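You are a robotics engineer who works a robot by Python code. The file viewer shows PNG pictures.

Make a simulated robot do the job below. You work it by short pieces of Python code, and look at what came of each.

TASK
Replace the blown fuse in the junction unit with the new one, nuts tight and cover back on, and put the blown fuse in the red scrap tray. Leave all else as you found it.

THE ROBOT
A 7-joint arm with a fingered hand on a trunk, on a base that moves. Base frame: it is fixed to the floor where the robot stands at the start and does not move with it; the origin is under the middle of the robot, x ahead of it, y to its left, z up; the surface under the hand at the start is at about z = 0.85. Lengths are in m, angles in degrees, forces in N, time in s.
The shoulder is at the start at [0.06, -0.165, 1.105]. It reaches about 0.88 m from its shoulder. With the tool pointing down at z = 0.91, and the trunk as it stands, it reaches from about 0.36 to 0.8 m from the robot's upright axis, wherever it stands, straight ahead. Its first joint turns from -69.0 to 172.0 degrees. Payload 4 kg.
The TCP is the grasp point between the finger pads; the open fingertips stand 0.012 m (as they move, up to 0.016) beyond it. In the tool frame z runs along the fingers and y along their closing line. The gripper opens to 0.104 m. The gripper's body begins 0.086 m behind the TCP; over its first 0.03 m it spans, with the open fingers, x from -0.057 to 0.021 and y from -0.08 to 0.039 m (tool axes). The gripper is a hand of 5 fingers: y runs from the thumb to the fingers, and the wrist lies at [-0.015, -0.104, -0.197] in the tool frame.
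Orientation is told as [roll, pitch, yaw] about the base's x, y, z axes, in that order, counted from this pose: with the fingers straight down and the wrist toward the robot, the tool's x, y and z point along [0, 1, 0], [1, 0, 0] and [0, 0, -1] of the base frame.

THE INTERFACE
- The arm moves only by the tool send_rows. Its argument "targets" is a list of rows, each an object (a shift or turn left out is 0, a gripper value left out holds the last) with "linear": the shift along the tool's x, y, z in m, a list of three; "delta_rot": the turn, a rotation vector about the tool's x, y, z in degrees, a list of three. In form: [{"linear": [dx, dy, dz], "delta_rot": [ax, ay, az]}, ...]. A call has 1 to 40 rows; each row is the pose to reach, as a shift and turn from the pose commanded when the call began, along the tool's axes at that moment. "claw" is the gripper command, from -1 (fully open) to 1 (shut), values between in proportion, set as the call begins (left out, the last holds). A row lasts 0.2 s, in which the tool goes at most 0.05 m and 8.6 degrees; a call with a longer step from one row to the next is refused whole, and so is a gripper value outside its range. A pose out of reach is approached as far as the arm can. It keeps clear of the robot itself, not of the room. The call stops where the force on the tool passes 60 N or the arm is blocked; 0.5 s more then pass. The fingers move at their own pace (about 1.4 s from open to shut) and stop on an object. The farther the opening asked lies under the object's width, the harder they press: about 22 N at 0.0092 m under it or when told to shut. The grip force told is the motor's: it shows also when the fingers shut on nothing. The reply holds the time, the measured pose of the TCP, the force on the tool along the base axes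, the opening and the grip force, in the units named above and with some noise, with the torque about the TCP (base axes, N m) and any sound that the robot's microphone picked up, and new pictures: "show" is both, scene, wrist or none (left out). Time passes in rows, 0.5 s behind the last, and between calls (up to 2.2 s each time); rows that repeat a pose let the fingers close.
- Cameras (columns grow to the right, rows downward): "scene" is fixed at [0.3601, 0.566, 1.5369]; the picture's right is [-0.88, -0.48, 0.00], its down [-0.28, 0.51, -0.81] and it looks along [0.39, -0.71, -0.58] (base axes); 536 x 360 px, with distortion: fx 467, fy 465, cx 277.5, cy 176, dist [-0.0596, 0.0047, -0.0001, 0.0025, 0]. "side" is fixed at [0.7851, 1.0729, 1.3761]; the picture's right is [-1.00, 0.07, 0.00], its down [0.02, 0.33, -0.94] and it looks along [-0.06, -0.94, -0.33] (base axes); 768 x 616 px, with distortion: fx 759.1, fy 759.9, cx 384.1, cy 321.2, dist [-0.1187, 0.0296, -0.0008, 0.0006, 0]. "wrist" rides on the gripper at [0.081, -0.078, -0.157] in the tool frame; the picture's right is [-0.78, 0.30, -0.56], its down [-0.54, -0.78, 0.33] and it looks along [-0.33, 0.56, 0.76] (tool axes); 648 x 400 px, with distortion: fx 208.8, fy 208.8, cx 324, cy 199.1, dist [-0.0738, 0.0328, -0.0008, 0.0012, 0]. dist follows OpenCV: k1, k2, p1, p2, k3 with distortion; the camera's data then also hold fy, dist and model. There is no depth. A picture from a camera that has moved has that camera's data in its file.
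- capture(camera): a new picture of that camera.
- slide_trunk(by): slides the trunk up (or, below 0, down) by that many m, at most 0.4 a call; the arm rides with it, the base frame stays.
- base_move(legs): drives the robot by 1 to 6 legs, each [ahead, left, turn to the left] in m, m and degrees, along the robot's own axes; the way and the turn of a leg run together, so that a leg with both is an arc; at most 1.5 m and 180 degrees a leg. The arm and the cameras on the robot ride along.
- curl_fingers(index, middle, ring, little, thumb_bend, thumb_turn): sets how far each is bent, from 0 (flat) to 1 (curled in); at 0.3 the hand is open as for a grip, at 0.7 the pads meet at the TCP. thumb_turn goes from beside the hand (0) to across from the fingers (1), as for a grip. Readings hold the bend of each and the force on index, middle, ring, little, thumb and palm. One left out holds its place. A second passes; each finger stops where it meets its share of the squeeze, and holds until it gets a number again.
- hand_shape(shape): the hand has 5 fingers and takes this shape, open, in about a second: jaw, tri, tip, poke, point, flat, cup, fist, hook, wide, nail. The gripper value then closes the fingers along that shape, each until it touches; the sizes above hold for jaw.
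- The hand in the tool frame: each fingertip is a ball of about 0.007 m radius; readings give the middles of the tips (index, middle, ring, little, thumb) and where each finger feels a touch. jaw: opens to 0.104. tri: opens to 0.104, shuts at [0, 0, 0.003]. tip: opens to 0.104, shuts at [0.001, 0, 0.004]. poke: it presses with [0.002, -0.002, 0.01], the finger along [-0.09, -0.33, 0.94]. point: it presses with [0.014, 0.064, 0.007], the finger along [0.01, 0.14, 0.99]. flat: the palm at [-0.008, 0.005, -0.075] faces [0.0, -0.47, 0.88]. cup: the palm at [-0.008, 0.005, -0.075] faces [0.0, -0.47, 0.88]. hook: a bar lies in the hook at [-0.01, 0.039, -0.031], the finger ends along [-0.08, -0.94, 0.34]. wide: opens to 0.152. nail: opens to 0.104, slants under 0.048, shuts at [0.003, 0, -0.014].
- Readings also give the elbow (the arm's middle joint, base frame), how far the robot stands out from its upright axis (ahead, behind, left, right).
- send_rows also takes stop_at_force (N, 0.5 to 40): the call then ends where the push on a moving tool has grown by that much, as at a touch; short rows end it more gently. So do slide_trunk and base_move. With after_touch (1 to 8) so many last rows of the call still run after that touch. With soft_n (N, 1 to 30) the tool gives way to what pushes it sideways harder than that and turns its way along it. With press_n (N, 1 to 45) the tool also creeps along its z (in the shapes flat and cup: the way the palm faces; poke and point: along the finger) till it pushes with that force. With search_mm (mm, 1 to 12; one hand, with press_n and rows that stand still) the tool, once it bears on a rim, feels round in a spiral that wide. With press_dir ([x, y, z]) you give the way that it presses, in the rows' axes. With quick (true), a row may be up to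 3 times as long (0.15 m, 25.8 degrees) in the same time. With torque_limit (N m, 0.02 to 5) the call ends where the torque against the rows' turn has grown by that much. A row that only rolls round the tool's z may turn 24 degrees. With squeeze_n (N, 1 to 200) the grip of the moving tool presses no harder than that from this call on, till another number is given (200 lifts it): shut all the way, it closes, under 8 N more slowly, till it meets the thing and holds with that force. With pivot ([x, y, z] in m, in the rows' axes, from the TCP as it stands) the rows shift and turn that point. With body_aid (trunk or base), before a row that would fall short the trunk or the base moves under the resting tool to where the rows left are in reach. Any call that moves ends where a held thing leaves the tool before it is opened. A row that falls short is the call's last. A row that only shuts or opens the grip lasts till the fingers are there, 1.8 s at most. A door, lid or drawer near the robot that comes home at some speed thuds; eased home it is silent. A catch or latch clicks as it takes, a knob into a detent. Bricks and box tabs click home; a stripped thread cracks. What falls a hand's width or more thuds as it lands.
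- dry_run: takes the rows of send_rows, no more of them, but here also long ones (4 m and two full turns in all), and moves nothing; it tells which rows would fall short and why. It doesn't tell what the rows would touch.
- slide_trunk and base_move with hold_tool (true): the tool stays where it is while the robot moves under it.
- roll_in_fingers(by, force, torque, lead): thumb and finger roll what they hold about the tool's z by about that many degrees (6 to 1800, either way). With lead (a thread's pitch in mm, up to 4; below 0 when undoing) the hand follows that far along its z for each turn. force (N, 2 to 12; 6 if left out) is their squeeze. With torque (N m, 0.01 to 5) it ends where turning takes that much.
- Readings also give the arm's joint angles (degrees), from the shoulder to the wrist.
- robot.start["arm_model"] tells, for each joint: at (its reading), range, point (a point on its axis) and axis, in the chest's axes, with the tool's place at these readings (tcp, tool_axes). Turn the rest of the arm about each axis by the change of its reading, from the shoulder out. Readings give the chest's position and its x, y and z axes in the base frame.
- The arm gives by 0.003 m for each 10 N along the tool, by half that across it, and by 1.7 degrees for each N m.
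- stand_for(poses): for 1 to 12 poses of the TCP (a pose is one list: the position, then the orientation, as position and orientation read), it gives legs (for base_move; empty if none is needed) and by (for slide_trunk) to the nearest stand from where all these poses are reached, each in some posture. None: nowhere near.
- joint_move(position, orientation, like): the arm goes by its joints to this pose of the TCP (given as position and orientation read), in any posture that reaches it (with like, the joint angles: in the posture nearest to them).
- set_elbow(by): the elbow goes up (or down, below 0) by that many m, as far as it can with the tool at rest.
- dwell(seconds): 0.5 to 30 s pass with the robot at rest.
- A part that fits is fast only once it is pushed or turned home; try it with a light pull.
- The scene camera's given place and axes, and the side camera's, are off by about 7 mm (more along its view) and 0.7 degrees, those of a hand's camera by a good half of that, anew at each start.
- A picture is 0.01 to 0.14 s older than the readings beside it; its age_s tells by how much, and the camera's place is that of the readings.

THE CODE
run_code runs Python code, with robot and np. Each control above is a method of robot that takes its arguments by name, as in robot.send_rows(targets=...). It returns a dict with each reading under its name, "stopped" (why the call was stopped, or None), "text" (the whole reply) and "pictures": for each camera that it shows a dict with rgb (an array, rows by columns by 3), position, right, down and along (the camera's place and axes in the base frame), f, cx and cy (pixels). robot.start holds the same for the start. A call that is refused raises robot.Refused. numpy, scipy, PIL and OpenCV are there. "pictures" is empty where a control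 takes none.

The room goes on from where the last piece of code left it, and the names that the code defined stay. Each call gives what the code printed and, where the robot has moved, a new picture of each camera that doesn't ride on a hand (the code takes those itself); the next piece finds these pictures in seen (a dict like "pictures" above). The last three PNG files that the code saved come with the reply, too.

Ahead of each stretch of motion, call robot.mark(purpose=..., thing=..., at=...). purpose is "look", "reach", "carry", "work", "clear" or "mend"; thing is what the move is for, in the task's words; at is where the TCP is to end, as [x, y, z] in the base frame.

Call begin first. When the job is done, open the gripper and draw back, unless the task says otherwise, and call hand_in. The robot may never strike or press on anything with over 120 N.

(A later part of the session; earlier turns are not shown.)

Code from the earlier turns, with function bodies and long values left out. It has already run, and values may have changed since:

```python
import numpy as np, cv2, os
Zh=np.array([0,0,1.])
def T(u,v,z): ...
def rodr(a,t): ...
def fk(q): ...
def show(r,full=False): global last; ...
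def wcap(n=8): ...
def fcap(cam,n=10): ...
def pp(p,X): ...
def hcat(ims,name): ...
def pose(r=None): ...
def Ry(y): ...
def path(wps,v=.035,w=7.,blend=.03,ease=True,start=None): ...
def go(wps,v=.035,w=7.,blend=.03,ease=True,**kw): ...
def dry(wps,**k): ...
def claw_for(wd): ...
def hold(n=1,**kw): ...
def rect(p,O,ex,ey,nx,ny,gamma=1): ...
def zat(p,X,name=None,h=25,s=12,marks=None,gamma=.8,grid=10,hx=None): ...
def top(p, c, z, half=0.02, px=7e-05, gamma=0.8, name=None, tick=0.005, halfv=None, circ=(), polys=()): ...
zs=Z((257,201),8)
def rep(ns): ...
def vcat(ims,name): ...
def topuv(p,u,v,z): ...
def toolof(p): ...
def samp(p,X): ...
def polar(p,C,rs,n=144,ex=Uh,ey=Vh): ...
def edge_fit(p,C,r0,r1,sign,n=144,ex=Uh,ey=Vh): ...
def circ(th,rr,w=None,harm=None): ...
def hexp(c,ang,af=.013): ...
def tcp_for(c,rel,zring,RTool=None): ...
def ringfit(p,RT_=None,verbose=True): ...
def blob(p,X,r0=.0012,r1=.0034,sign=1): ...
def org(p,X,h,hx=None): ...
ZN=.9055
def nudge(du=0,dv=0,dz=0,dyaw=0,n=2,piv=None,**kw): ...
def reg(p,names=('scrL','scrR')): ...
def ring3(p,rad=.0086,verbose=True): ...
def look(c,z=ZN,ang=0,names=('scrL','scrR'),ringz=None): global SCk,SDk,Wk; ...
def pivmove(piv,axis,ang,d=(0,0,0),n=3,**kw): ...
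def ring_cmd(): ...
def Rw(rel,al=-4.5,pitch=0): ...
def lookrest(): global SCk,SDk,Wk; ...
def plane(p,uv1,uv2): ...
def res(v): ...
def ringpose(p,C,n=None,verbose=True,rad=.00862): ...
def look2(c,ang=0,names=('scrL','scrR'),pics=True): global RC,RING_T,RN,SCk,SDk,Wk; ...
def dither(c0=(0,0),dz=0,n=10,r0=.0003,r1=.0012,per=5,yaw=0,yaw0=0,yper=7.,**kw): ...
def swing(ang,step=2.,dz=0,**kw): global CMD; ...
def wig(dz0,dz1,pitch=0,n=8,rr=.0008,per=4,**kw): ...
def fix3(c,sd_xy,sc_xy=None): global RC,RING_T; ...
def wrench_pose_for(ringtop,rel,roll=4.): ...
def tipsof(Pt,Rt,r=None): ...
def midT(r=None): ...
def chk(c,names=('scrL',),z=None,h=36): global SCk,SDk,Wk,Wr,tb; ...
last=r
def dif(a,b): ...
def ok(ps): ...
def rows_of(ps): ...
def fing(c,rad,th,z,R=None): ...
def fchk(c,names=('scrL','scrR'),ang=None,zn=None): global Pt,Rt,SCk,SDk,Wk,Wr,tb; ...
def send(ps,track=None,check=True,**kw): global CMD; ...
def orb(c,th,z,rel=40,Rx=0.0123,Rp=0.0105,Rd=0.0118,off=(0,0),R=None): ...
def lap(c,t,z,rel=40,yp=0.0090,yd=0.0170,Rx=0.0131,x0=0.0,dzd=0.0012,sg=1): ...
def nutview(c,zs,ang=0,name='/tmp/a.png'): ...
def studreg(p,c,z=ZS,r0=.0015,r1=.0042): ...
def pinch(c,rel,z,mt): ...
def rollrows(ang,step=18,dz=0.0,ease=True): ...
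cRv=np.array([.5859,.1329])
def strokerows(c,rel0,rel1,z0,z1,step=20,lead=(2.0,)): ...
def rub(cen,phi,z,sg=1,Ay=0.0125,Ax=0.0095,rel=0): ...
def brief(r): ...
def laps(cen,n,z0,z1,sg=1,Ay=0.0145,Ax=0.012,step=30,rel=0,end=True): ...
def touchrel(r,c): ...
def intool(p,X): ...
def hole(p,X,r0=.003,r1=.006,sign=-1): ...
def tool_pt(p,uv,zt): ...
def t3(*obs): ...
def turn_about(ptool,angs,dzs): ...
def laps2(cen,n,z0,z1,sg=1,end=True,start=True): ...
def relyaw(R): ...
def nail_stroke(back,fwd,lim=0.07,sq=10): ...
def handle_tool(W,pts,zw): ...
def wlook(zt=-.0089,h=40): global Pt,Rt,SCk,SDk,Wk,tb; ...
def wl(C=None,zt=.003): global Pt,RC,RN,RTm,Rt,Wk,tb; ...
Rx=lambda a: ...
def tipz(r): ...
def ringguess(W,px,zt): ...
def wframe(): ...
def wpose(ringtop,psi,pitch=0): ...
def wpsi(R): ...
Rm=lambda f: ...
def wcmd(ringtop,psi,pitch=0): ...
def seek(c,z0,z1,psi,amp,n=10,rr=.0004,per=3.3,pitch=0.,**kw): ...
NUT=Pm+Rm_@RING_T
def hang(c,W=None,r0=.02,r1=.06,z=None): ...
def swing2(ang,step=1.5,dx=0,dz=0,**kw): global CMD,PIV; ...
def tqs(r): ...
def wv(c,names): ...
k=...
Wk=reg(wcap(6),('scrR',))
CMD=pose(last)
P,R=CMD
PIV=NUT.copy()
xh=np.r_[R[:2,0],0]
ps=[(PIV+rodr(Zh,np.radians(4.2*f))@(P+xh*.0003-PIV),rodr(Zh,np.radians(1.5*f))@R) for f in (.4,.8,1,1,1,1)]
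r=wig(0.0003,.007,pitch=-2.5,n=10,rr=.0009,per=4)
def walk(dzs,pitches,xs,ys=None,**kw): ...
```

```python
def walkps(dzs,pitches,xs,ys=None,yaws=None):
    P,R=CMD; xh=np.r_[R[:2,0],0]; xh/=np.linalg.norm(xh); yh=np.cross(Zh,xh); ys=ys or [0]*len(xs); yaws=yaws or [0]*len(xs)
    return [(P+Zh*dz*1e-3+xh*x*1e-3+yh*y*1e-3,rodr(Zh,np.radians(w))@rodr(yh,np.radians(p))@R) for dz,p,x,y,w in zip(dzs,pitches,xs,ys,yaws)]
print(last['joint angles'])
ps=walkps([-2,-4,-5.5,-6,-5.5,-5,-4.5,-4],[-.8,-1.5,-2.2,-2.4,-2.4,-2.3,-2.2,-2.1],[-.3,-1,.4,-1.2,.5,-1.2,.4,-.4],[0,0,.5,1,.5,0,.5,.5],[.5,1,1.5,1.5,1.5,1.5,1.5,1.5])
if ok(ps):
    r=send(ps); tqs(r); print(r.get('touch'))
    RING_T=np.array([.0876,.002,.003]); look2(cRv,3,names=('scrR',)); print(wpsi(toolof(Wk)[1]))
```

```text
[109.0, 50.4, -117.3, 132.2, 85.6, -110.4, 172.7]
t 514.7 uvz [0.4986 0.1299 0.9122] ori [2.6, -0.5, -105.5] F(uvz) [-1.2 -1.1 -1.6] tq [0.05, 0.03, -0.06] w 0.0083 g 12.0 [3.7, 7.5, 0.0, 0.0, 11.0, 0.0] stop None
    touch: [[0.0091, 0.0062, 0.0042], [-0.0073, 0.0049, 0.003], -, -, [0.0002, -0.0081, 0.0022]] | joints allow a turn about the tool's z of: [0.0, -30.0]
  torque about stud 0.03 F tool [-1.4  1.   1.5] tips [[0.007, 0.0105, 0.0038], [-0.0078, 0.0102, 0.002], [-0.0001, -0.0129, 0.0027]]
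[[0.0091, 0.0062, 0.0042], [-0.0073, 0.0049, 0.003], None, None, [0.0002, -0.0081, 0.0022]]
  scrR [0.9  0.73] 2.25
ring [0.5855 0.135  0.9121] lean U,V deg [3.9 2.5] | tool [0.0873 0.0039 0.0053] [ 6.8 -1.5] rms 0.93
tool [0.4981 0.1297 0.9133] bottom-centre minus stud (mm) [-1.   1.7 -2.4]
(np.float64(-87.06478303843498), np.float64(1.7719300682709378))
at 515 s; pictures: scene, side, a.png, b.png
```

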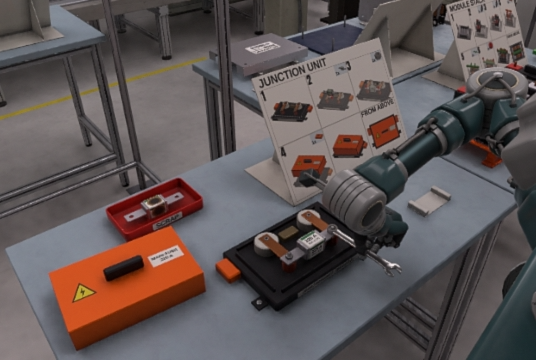

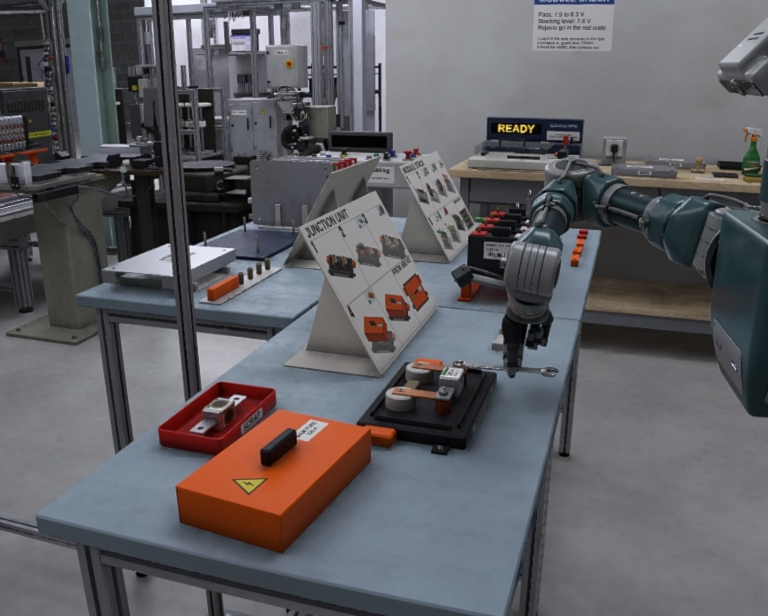

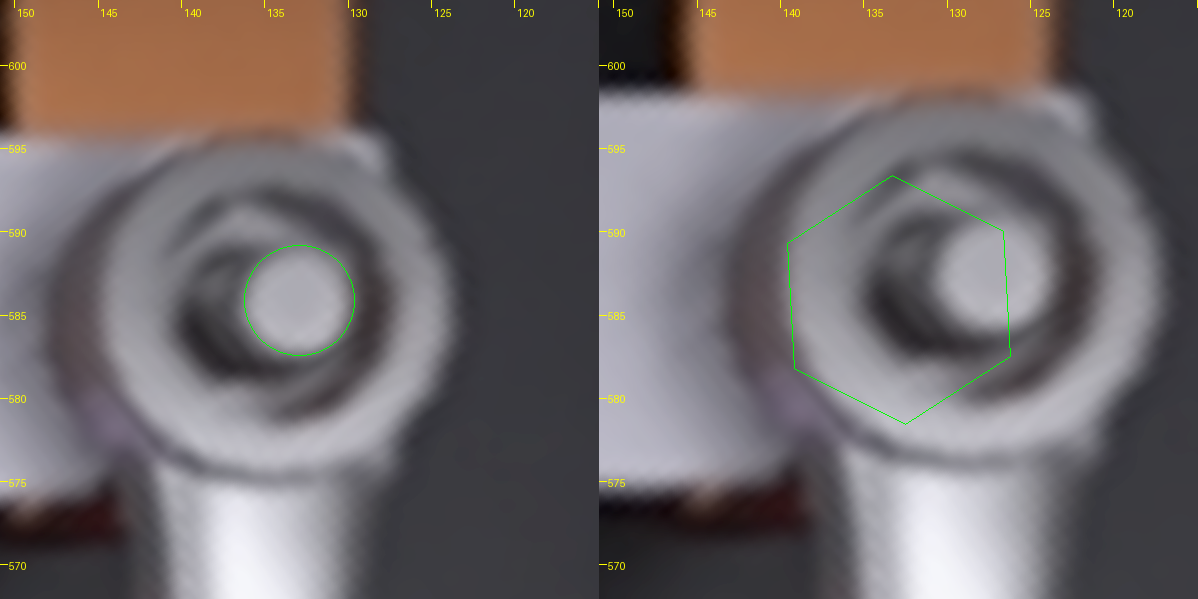

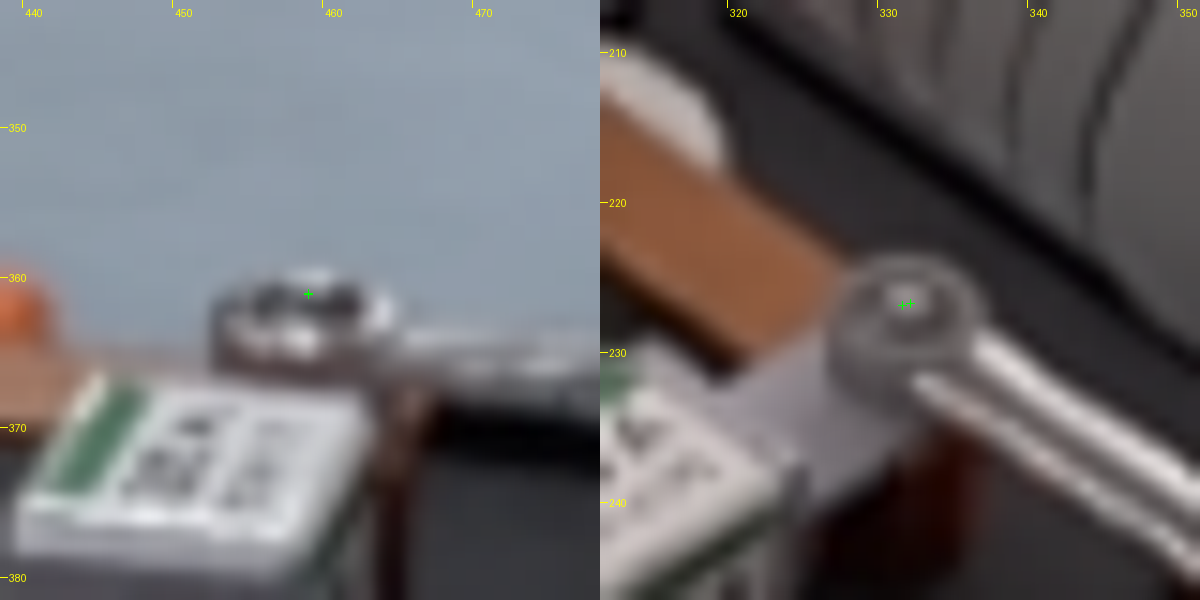

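```python
xs=[-.8,-2.0,-1,.2,-1,-2.2,-1,.2,-1,-2,-.9,-.9,-.9]
n=len(xs)
ps=walkps(list(np.r_[np.linspace(0,2.0,n-2),2,2]),[0]*n,xs,[1,1.8]+[1.8]*(n-2),[-.3,-.6]+[-.6]*(n-2))
if ok(ps):
    r=send(ps); tqs(r); print(r.get('touch'))
    RING_T=np.array([.0876,.001,.003]); look2(cRv,3,names=('scrR',)); print(wpsi(toolof(Wk)[1]))
```

```text
t 517.4 uvz [0.4982 0.1299 0.9144] ori [2.3, -0.5, -105.8] F(uvz) [-2.   0.2 -0.8] tq [-0.01, 0.0, 0.01] w 0.0083 g 12.1 [4.2, 7.2, 0.0, 0.0, 11.1, 0.1] stop None
    mean force: [-2.4, 0.46, -1.11] | touch: [[0.0088, 0.0065, 0.0045], [-0.0079, 0.0058, 0.0029], -, -, [-0.0009, -0.0079, 0.0033]] | joints allow a turn about the tool's z of: [0.0, -30.0]
  torque about stud 0.04 F tool [-2.5  0.2  1. ] tips [[0.0079, 0.0125, 0.0039], [-0.0079, 0.0098, 0.0036], [-0.0001, -0.0129, 0.0027]]
[[0.0088, 0.0065, 0.0045], [-0.0079, 0.0058, 0.0029], None, None, [-0.0009, -0.0079, 0.0033]]
  scrR [ 0.3  -0.16] 2.2
ring [0.5864 0.1347 0.9114] lean U,V deg [4.5 1. ] | tool [0.0873 0.0039 0.0055] [ 7.1 -0.1] rms 1.32
tool [0.499  0.1294 0.9131] bottom-centre minus stud (mm) [-0.2  1.6 -3.1]
(np.float64(-87.10089553688242), np.float64(2.0778850715449915))
at 517 s; pictures: scene, side, a.png, b.png
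```

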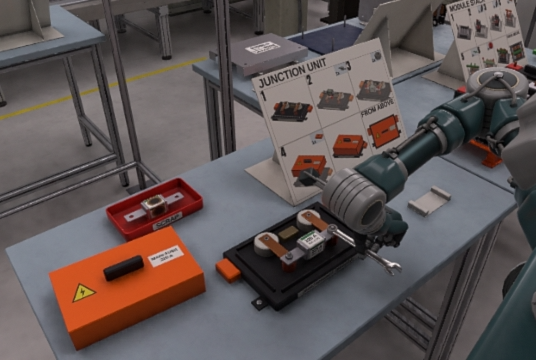

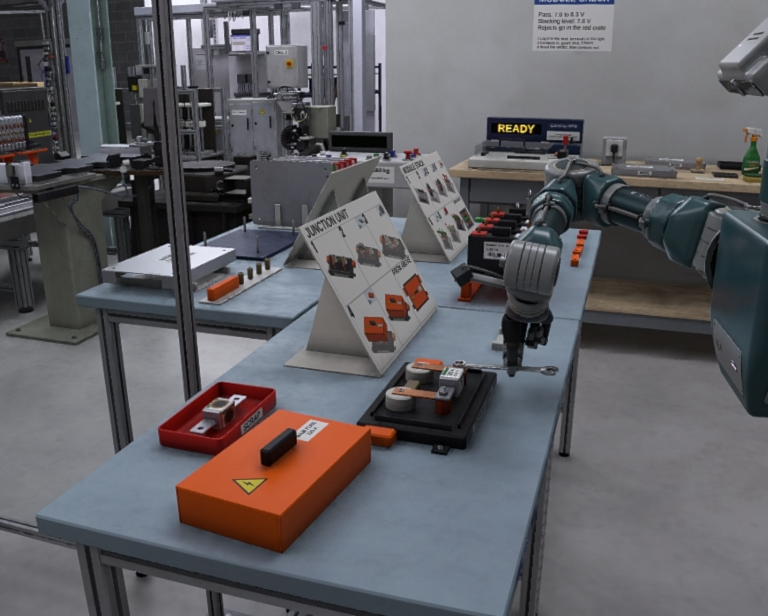

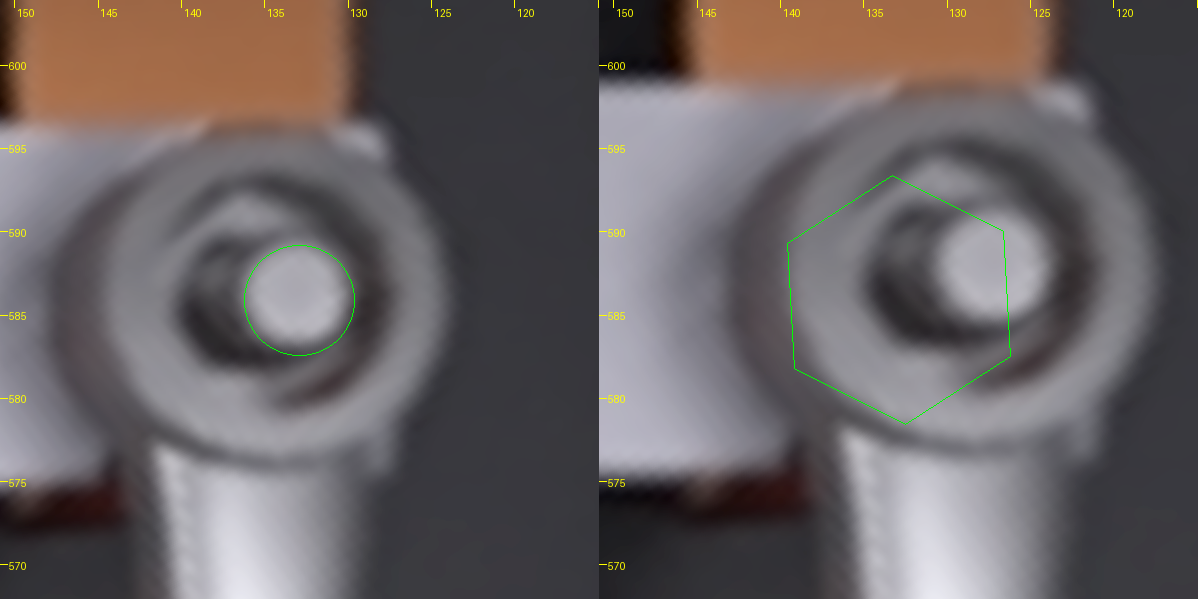

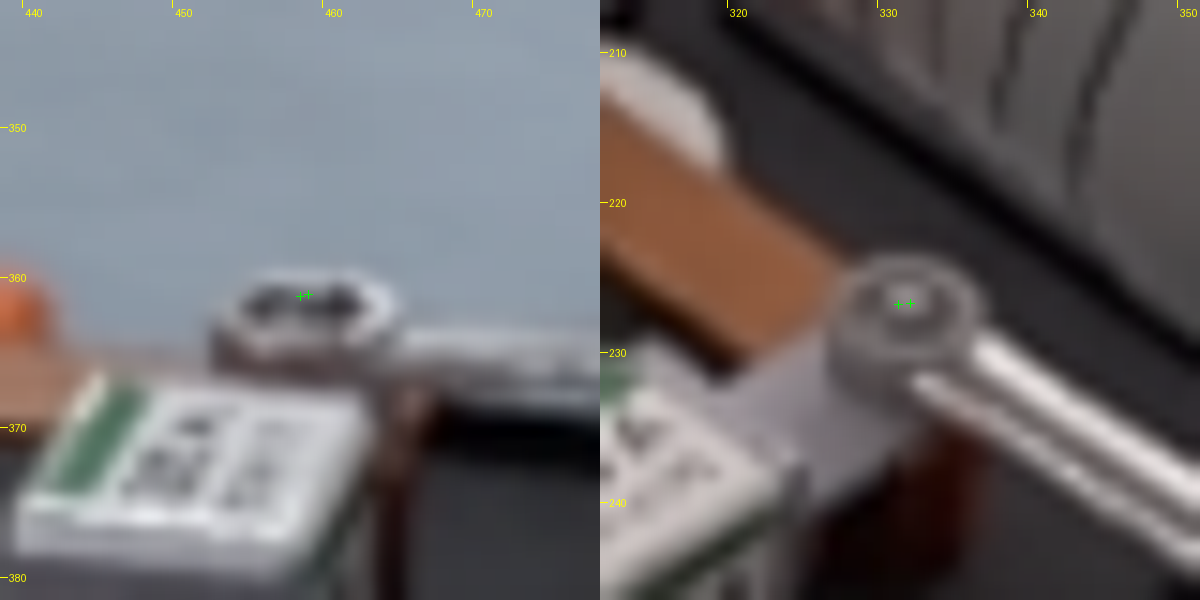

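```python
xs=[-.5,-1.0,-1.4,-1.6,-1.6,-1.6,-1.6]
n=len(xs)
ps=walkps([0,.2,.5,.8,.8,.8,.8],[0]*n,xs)
if ok(ps):
    r=send(ps); tqs(r); print(r.get('touch'), r['joint angles'])
    RING_T=np.array([.0876,.003,.004]); look2(cRv,3,names=('scrR',)); print(wpsi(toolof(Wk)[1]))
```

```text
t 518.9 uvz [0.499  0.1289 0.9166] ori [2.4, -0.5, -105.6] F(uvz) [ 2.1  1.5 -1.4] tq [-0.07, 0.01, 0.02] w 0.0082 g 12.0 [4.1, 7.0, 0.1, 0.1, 11.0, 0.1] stop None
    mean force: [1.73, -0.8, -1.68] | touch: [[0.0085, 0.0064, 0.0043], [-0.0082, 0.0066, 0.0029], -, -, [-0.0002, -0.0079, 0.0035]] | joints allow a turn about the tool's z of: [0.0, -30.0]
  torque about stud 0.04 F tool [1.8 0.3 1.8] tips [[0.0079, 0.0125, 0.0039], [-0.0094, 0.0098, 0.0028], [-0.0001, -0.0129, 0.0027]]
[[0.0085, 0.0064, 0.0043], [-0.0082, 0.0066, 0.0029], None, None, [-0.0002, -0.0079, 0.0035]] [101.4, 52.9, -108.8, 134.3, 81.3, -115.5, 173.2]
  scrR [1.86 0.81] 2.25
ring [0.5864 0.1344 0.9107] lean U,V deg [6.6 1.2] | tool [0.088  0.0044 0.0079] [ 9.2 -0. ] rms 1.23
tool [0.4981 0.1296 0.9146] bottom-centre minus stud (mm) [-0.6  1.3 -3.7]
(np.float64(-87.42169566971897), np.float64(3.4675599859014588))
at 519 s; pictures: scene, side, a.png, b.png
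```

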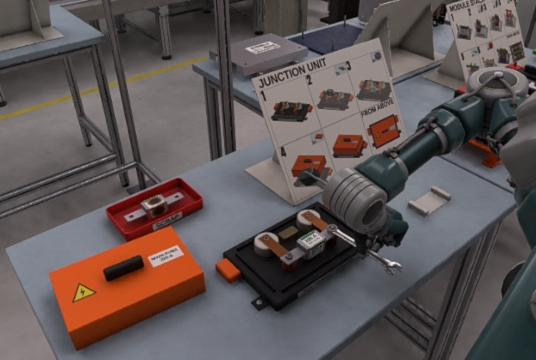

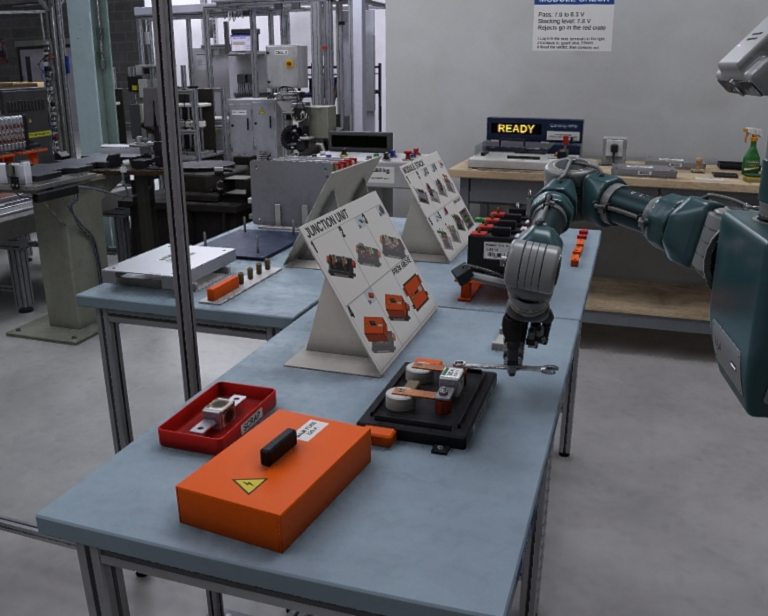

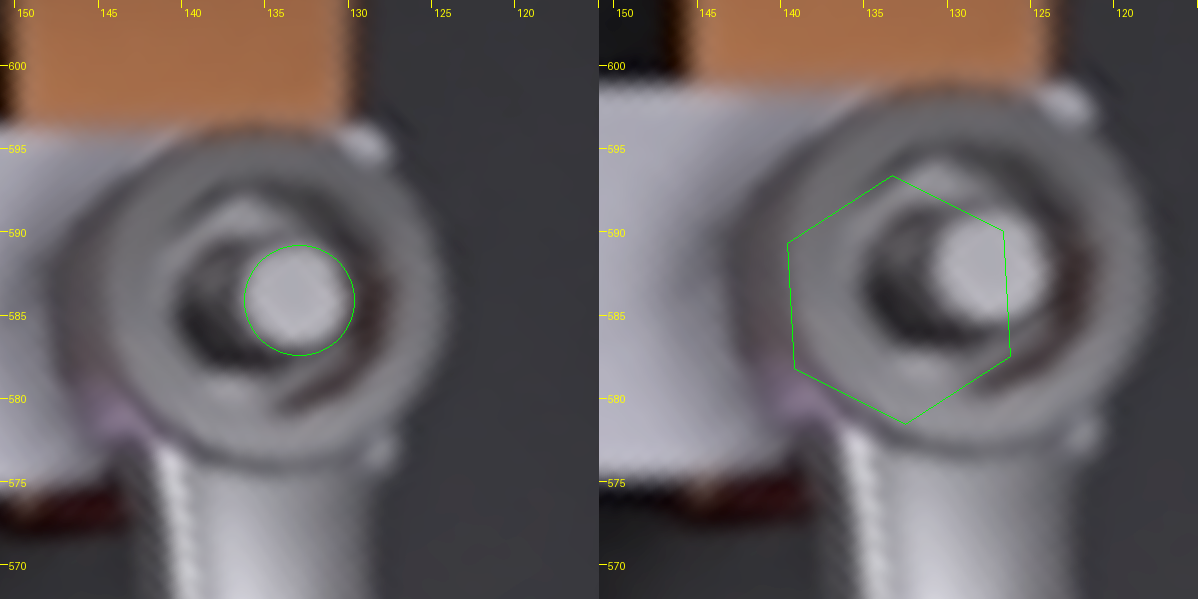

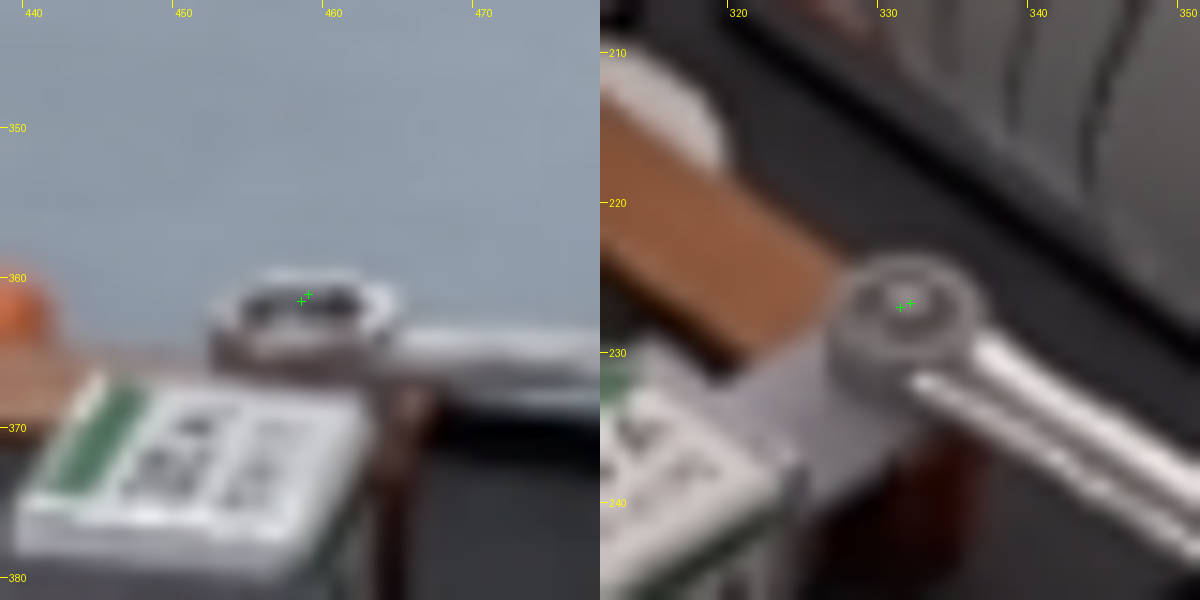

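```python
ps=walkps([-1,-5,-8.5,-8.5,-4,0.5],[0]*6,[2.1,2.1,2.1,1.2,.7,.3])
if ok(ps):
    r=send(ps); tqs(r); print(r.get('touch'), r['joint angles'])
    RING_T=np.array([.0876,.003,.005]); look2(cRv,3,names=('scrR',)); print(wpsi(toolof(Wk)[1]))
```

```text
t 520.4 uvz [0.4994 0.1289 0.9169] ori [2.4, -0.3, -105.6] F(uvz) [ 1.2 -0.7 -2.2] tq [-0.01, 0.01, 0.02] w 0.0078 g 12.3 [4.2, 7.2, 0.1, 0.0, 10.8, 0.0] stop None
    touch: [[0.0095, 0.0074, 0.0049], [-0.0076, 0.0059, 0.0033], -, -, [-0.0005, -0.0074, 0.0031]] | joints allow a turn about the tool's z of: [0.0, -30.0]
  torque about stud 0.09 F tool [1.1 0.8 2.3] tips [[0.0079, 0.0125, 0.0039], [-0.0095, 0.0111, 0.0027], [-0.0001, -0.0129, 0.0027]]
[[0.0095, 0.0074, 0.0049], [-0.0076, 0.0059, 0.0033], None, None, [-0.0005, -0.0074, 0.0031]] [101.2, 52.9, -108.4, 134.1, 81.3, -115.6, 173.0]
  scrR [0.53 0.4 ] 2.22
ring [0.5858 0.1362 0.9149] lean U,V deg [ 7.  -2.1] | tool [0.0876 0.0024 0.0044] [9.1 3.2] rms 1.21
tool [0.4984 0.1295 0.9155] bottom-centre minus stud (mm) [-1.2  3.7  0.4]
(np.float64(-86.10486002577632), np.float64(1.415765601035816))
at 520 s; pictures: scene, side, a.png, b.png
```

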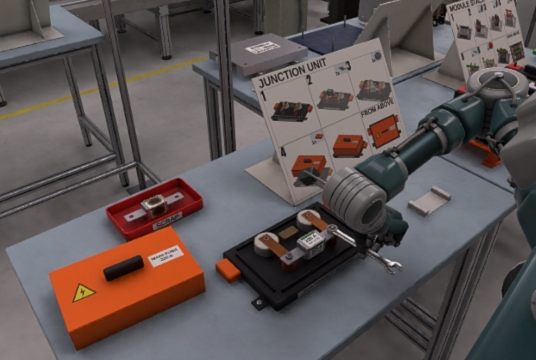

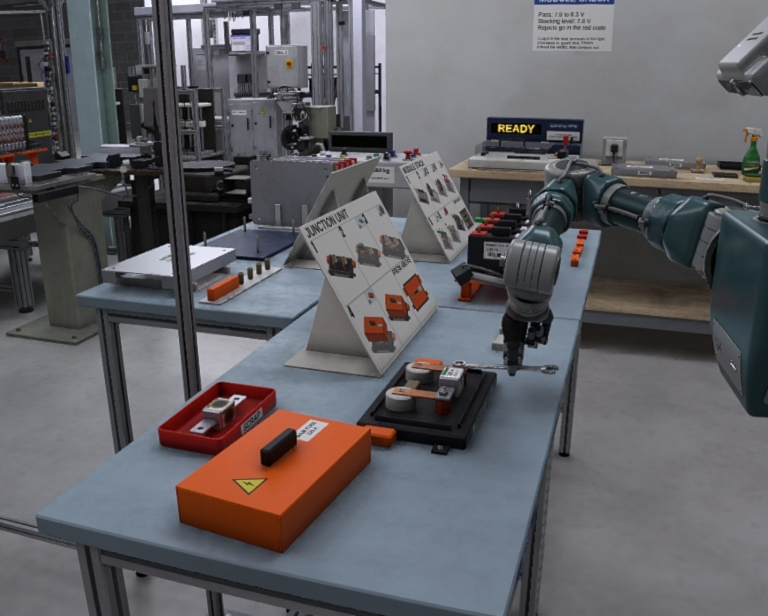

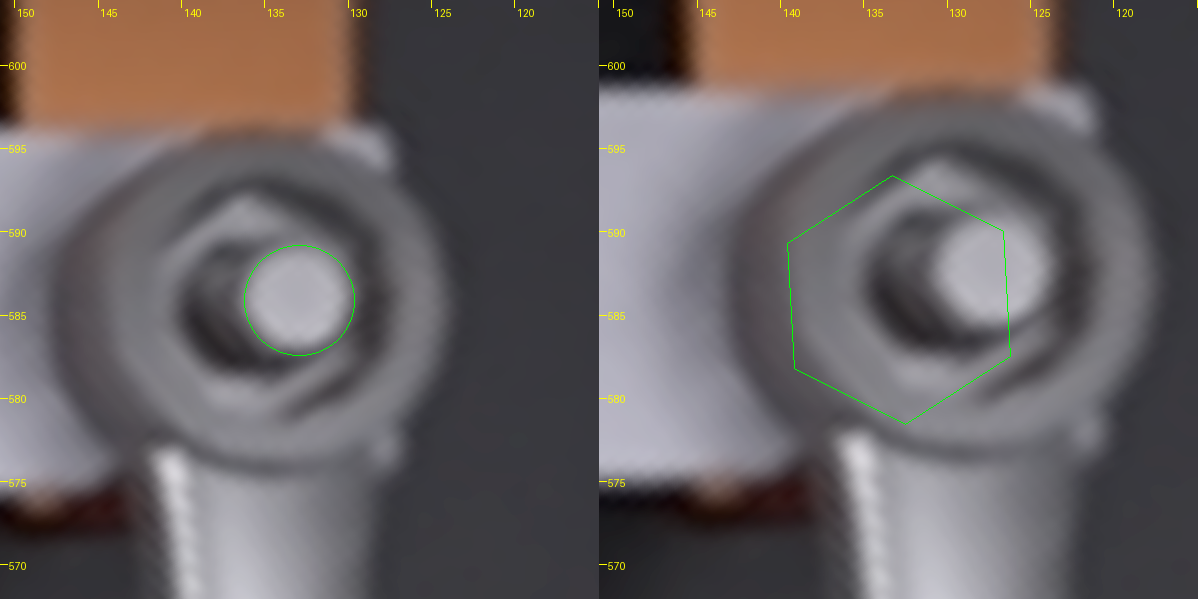

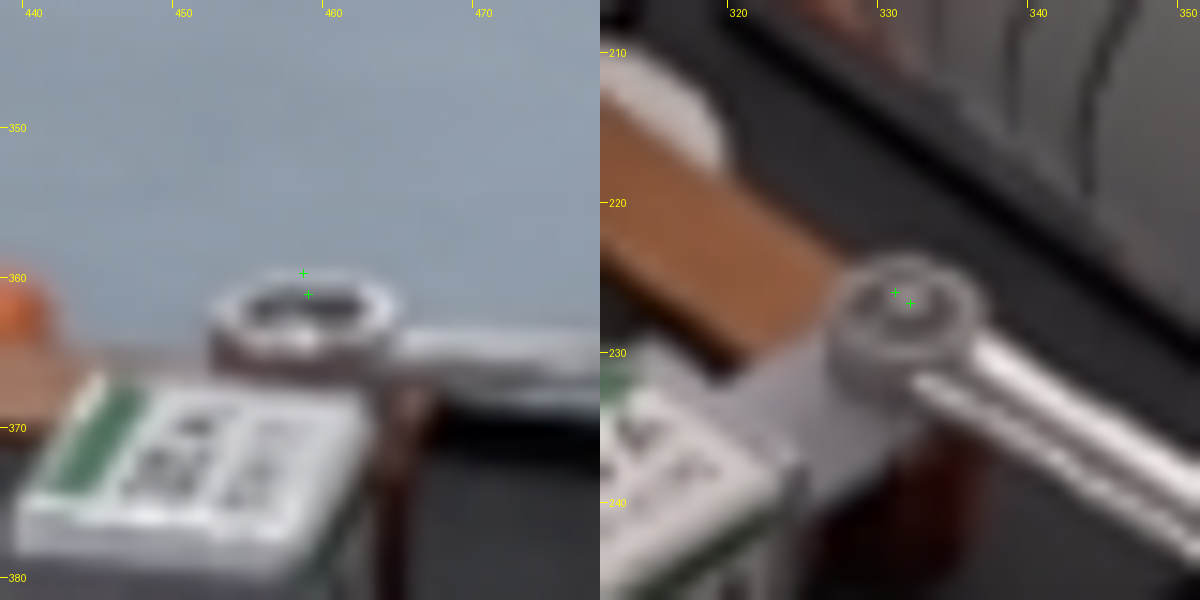

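```python
c1=robot.capture(camera='wrist'); print(list(c1.keys())); print(c1['text'][:600])
SDk=fcap('side',24); SCk=fcap('scene',24); Wk=reg(wcap(24),('scrR',))
hcat([zat(SDk,T(.53,.133,.91),h=22,s=9,hx=70)],'/tmp/b.png')
hcat([top(Wk,cRv,z,half=.014,px=4.5e-5,gamma=1.2,polys=[hexp(cRv,3)]) for z in (ZN,.9103)],'/tmp/a.png')
```

```text
['stopped', 'text', 'taken', 'pictures']
taken
  scrR [0.53 0.4 ] 2.23
at 520 s; pictures: b.png, a.png
```

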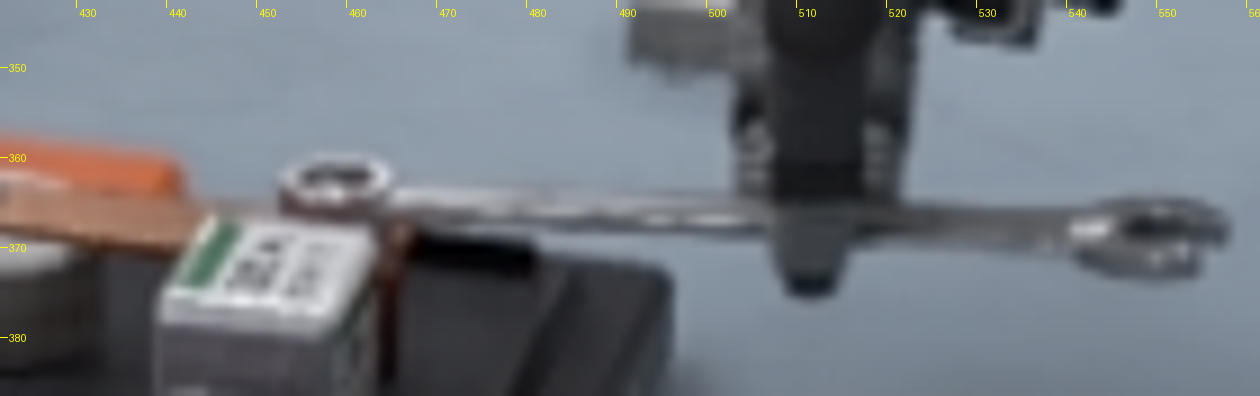

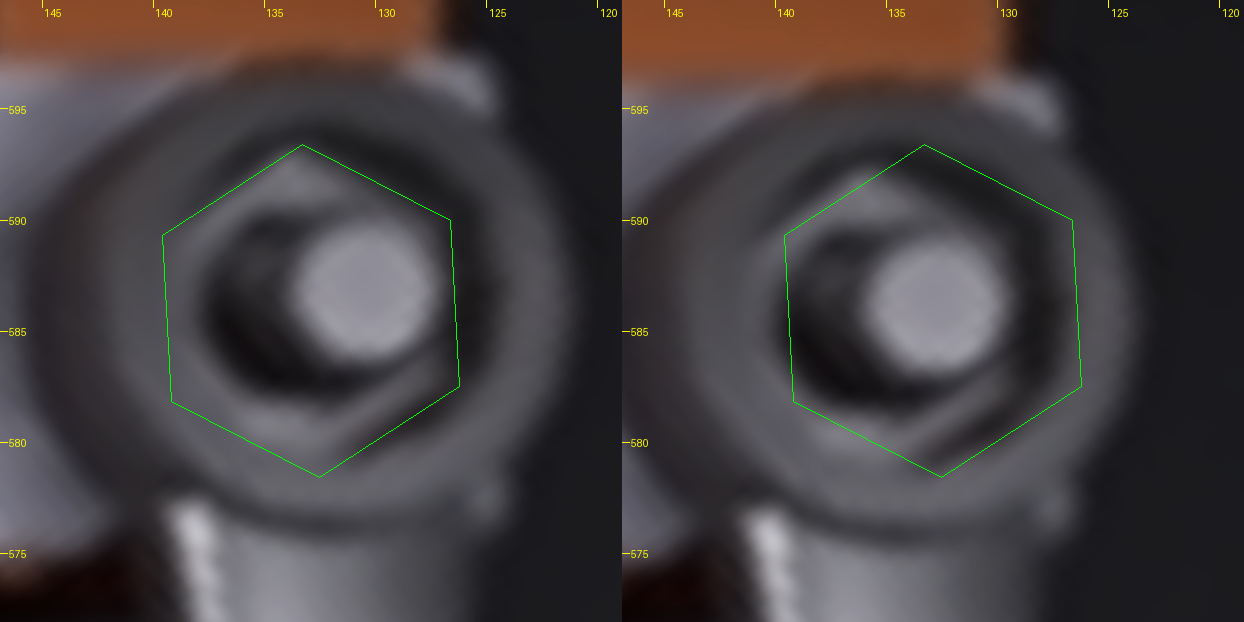

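```python
r=send(walkps([-3,-6.5,-9],[0]*3,[.4]*3),squeeze_n=12); tqs(r); print(r.get('touch'))
n=18; k=np.arange(1,n+1)
zs=list(k*8.2/n); xs=list(1.4*np.sin(2*np.pi*k/6)); ys=list(1.0*np.sin(2*np.pi*k/9))
r=send(walkps(zs,[0]*n,xs,ys),claw=1,squeeze_n=16); tqs(r); print(r.get('touch'), r['joint angles'])
RING_T=np.array([.0876,.003,.003]); look2(cRv,3,names=('scrR',)); print(wpsi(toolof(Wk)[1]))
```

```text
would fall short: row 2, 3 (row 2: joint 6, 7 at its end (1 is at the shoulder); short by 0.004 m and 0.0 degrees; another posture of the arm reaches the last pose; with body_aid the robot looks for a place from which the rows are in reach)
fingertips at the last pose, as now bent (base frame): [[0.515, -0.073, 0.903], [0.499, -0.068, 0.903], [0.485, -0.047, 0.97], [0.474, -0.042, 0.976], [0.514, 
Traceback (most recent call last):
  File "code216", line 1, in <module>
    r=send(walkps([-3,-6.5,-9],[0]*3,[.4]*3),squeeze_n=12); tqs(r); print(r.get('touch'))
  File "code96", line 5, in send
    if check and not ok(ps): raise RuntimeError('dry run not clean')
                             ^^^^^^^^^^^^^^^^^^^^^^^^^^^^^^^^^^^^^^^
RuntimeError: dry run not clean
at 520 s; pictures: scene, side
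```

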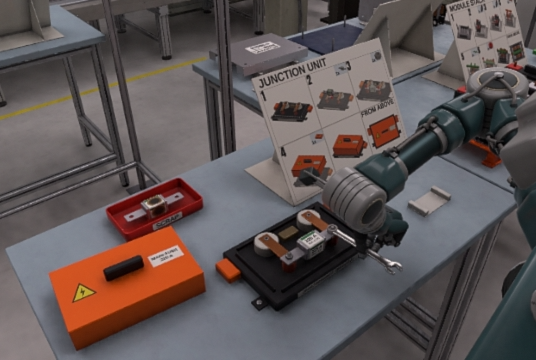

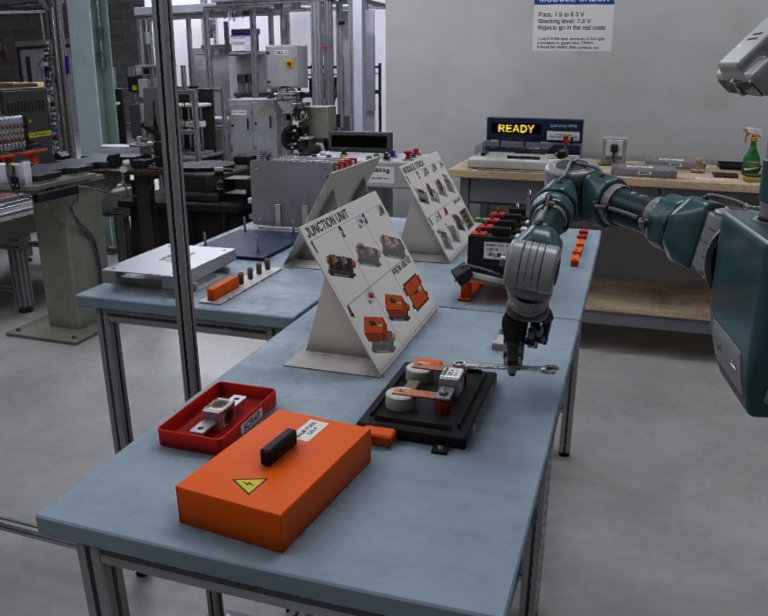

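```python
am=robot.start['arm_model']
try: print([j['range'] for j in am['joints']])
except Exception as e: print(type(am), str(am)[:900])
def drytxt(ps):
    d=robot.dry_run(targets=rows_of(ps)); return d['text'].split('\n')[0][:110], [l for l in d['text'].split('\n') if 'joint' in l.lower()][-1][:150] if 'joint' in d['text'] else ''
for p in (2,3,4,6):
    for w in (0,1.5):
        A=walkps([-3,-6.5,-9],[p/3,2*p/3,p],[.4]*3,None,[w/3,2*w/3,w])
        n=18; k=np.arange(1,n+1)
        B=walkps(list(-9+k*8.2/n),[p]*n,list(.4+1.4*np.sin(2*np.pi*k/6)),list(1.0*np.sin(2*np.pi*k/9)),[w]*n)
        print(p,w,drytxt(A+B))
print(robot.dry_run(targets=rows_of(A))['text'])
```

```text
<class 'dict'> {'at': [80.46, 59.03, -53.52, 123.79, 68.5, -97.64, 55.86], 'range': [[-66.0, 170.0], [-23.0, 147.0], [-147.0, 147.0], [2.0, 144.0], [-164.0, 164.0], [-115.0, 115.0], [-172.0, 172.0]], 'point': [[0.0576, -0.0917, 0.0003], [0.0576, -0.1617, 0.0005], [0.1094, -0.2492, -0.0078], [0.2458, -0.445, -0.0178], [0.3001, -0.3704, 0.031], [0.3793, -0.1916, 0.1263], [0.4125, -0.1918, 0.0825]], 'axis': [[0.0, -1.0, 0.003], [-0.1637, -0.003, -0.9865], [0.5076, -0.8577, -0.0816], [-0.3713, -0.3033, 0.8776], [0.3638, 0.8221, 0.438], [0.6588, -0.5595, 0.503], [0.6044, -0.0046, -0.7967]], 'slides': [False, False, False, False, False, False, False], 'tcp': [0.4844, -0.1776, -0.0707], 'tool_axes': [[0.0012, 1.0, -0.0049], [1.0, -0.0011, 0.0032], [0.0032, -0.0049, -1.0]]}
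2 0 ('every row is in reach', '')
2 1.5 ('every row is in reach', '')
3 0 ('every row is in reach', '')
3 1.5 ('every row is in reach', '')
4 0 ('every row is in reach', '')
4 1.5 ('every row is in reach', '')
6 0 ('every row is in reach', '')
6 1.5 ('every row is in reach', '')
every row is in reach
fingertips at the last pose, as now bent (base frame): [[0.515, -0.073, 0.902], [0.499, -0.068, 0.904], [0.491, -0.049, 0.973], [0.48, -0.045, 0.98], [0.513, -0.047, 0.903]]
at 520 s; pictures: scene, side
```

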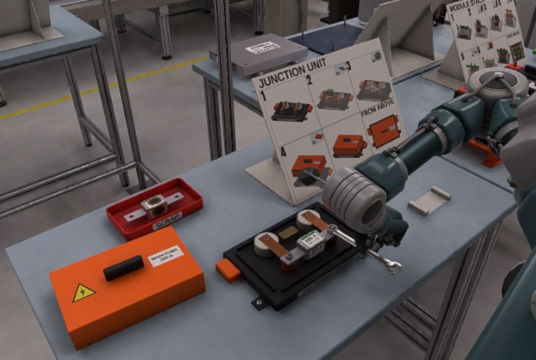

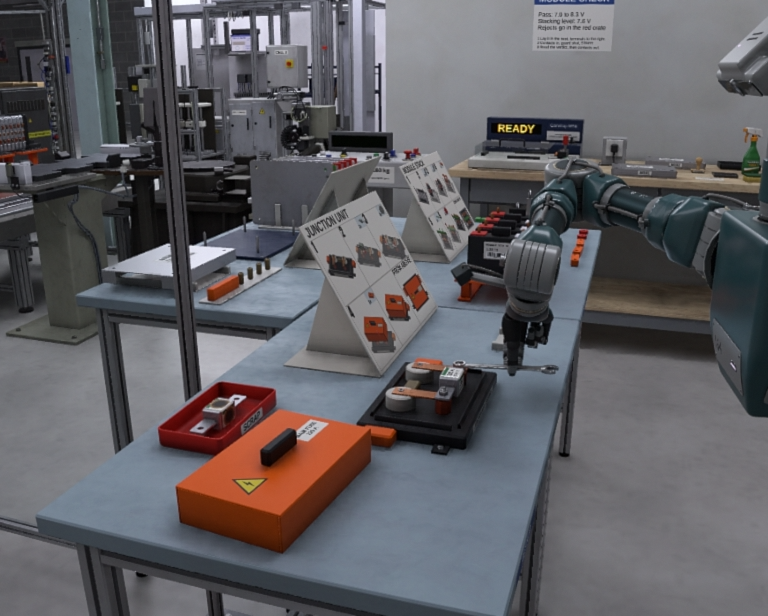

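```python
r=send(walkps([-2.5,-5.5,-7.5,-8,-8,-8,-8],[1.5,3,4.2,4.5,4.5,4.5,4.5],[.4]*7),squeeze_n=12); tqs(r); print(r.get('touch'), r['joint angles'])
RING_T=np.array([.0876,.003,-.004]); look2(cRv,3,names=('scrR',)); print(wpsi(toolof(Wk)[1]))
```

```text
t 521.9 uvz [0.4979 0.1319 0.9076] ori [-1.6, -0.7, -105.8] F(uvz) [ 4.9 -1.2 -0.6] tq [-0.02, -0.04, 0.0] w 0.0082 g 11.9 [4.3, 6.7, 0.0, 0.0, 10.9, 0.0] stop None
    mean force: [4.11, -1.75, -0.5] | touch: [[0.0087, 0.007, 0.0037], [-0.0083, 0.0058, 0.0031], -, -, [0.0001, -0.0064, 0.0034]] | joints allow a turn about the tool's z of: [0.0, -40.0]
  torque about stud 0.02 F tool [4.4 0.6 0.4] tips [[0.0091, 0.0122, 0.0043], [-0.0095, 0.0111, 0.0027], [0.0012, -0.012, 0.0028]]
[[0.0087, 0.007, 0.0037], [-0.0083, 0.0058, 0.0031], None, None, [0.0001, -0.0064, 0.0034]] [105.7, 50.4, -115.0, 131.4, 85.1, -111.6, 171.1]
  scrR [ 1.57 -0.53] 2.31
ring [0.5851 0.1351 0.9117] lean U,V deg [-1.  0.] | tool [ 0.088   0.0057 -0.0057] [-2.6  0.6] rms 1.1
tool [0.4969 0.1318 0.9084] bottom-centre minus stud (mm) [-0.6  2.2 -2.8]
(np.float64(-88.39400100692961), np.float64(-1.1647484598894229))
at 522 s; pictures: scene, side, a.png, b.png
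```

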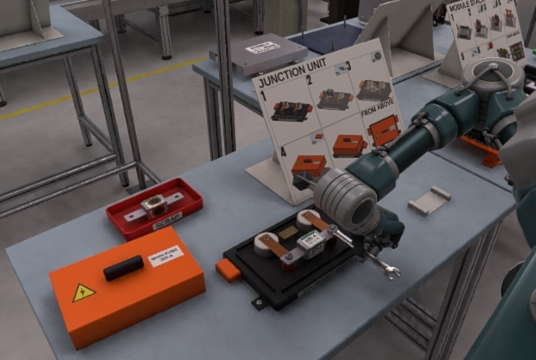

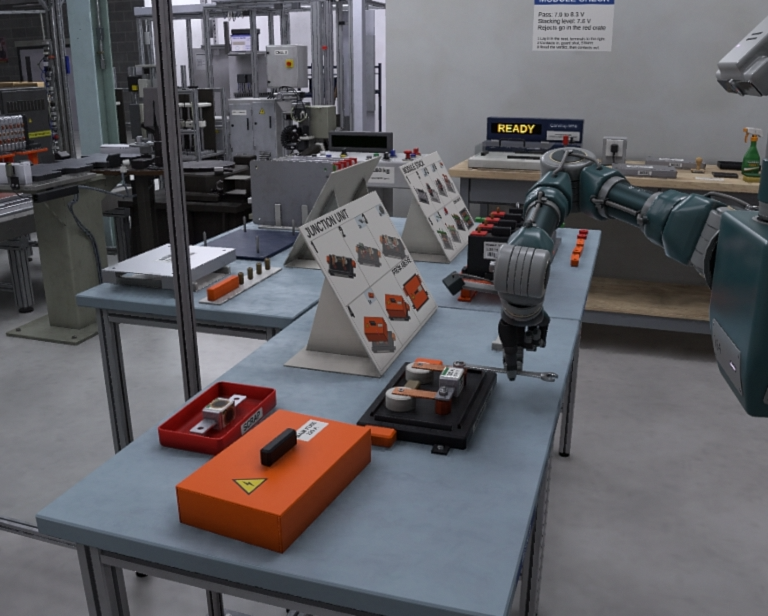

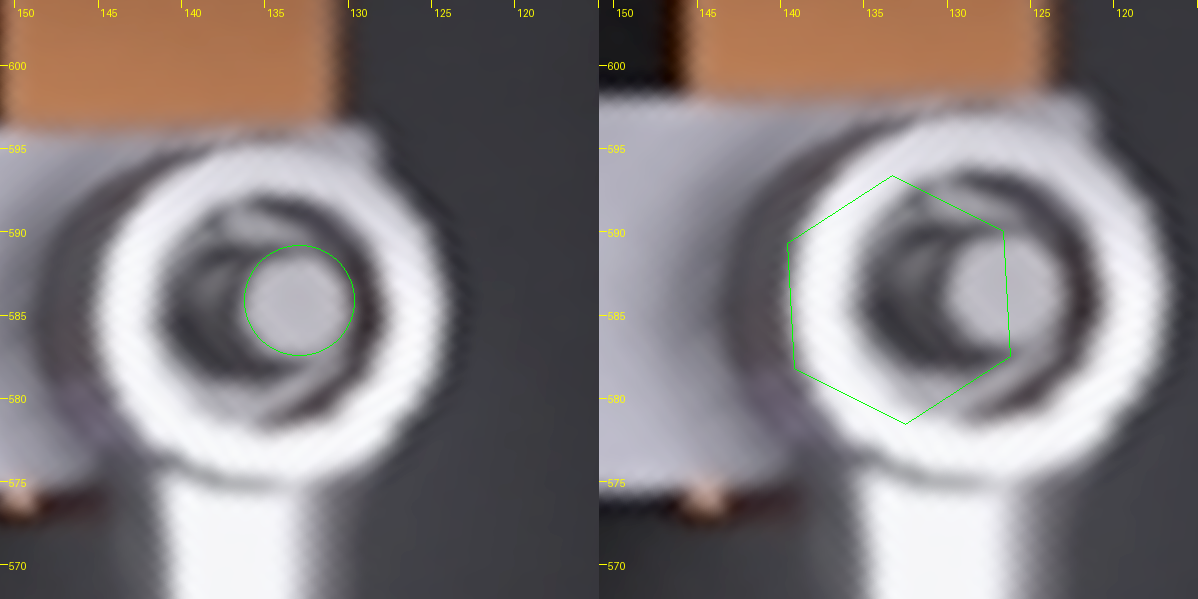

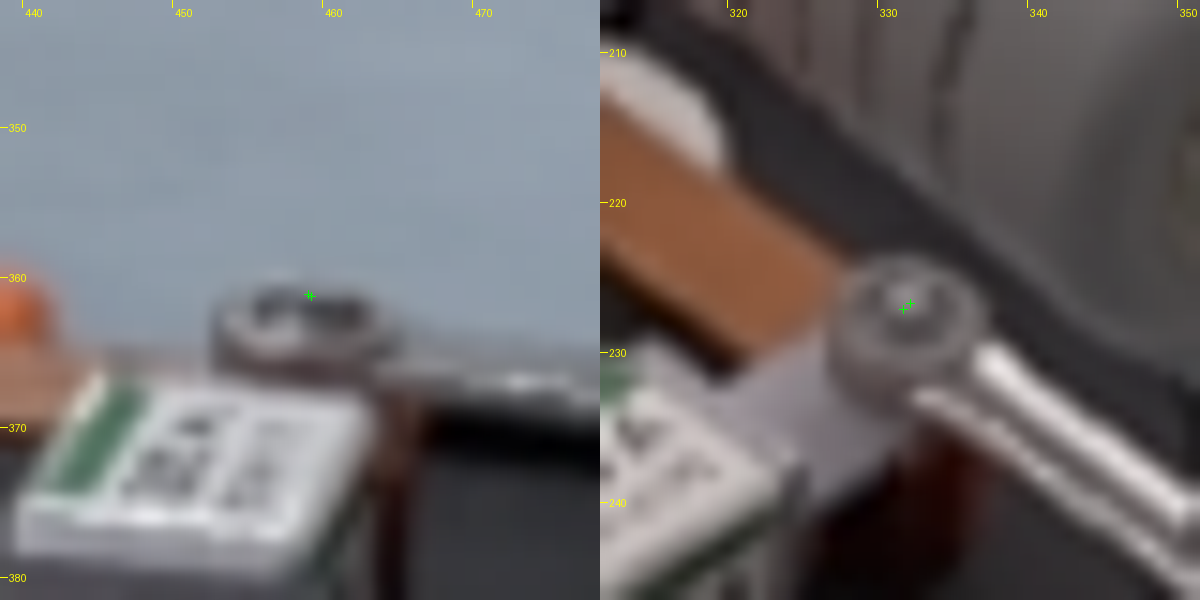

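```python
n=20; k=np.arange(1,n+1)
zs=list(np.maximum(0,k-2)*8.0/(n-2)); xs=list(1.7*np.minimum(1,k/2)+1.2*np.sin(2*np.pi*np.maximum(0,k-2)/6)); ys=list(-2.5*np.minimum(1,k/2)+.8*np.sin(2*np.pi*np.maximum(0,k-2)/9))
r=send(walkps(zs,[0]*n,xs,ys),claw=1,squeeze_n=16); tqs(r); print(r.get('touch'), r['joint angles'])
RING_T=np.array([.0876,.003,-.002]); look2(cRv,3,names=('scrR',)); print(wpsi(toolof(Wk)[1]))
```

```text
t 526.4 uvz [0.4991 0.129  0.916 ] ori [-1.8, -0.7, -105.8] F(uvz) [ 2.6 -0.1 -1.4] tq [-0.01, 0.02, -0.03] w 0.0073 g 16.0 [6.6, 8.9, 0.0, 0.0, 15.0, 0.1] stop None
    touch: [[0.0098, 0.0065, 0.0032], [-0.0089, 0.0061, 0.0042], -, -, [-0.0001, -0.0083, 0.0024]] | joints allow a turn about the tool's z of: [0.0, -40.0]
  torque about stud -0.01 F tool [2.6 0.3 1.3] tips [[0.0104, 0.0112, 0.0039], [-0.009, 0.0103, 0.0037], [0.0007, -0.0133, 0.002]]
[[0.0098, 0.0065, 0.0032], [-0.0089, 0.0061, 0.0042], None, None, [-0.0001, -0.0083, 0.0024]] [112.6, 49.1, -121.0, 131.3, 87.8, -107.9, 170.2]
  scrR [1.9  0.94] 2.34
ring [0.5861 0.1345 0.911 ] lean U,V deg [5.8 1.4] | tool [0.0881 0.0034 0.0023] [ 4. -0.] rms 1.06
tool [0.4983 0.1289 0.9163] bottom-centre minus stud (mm) [-0.7  1.4 -3.4]
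(np.float64(-86.90600645155004), np.float64(4.369950163093193))
at 526 s; pictures: scene, side, a.png, b.png
```

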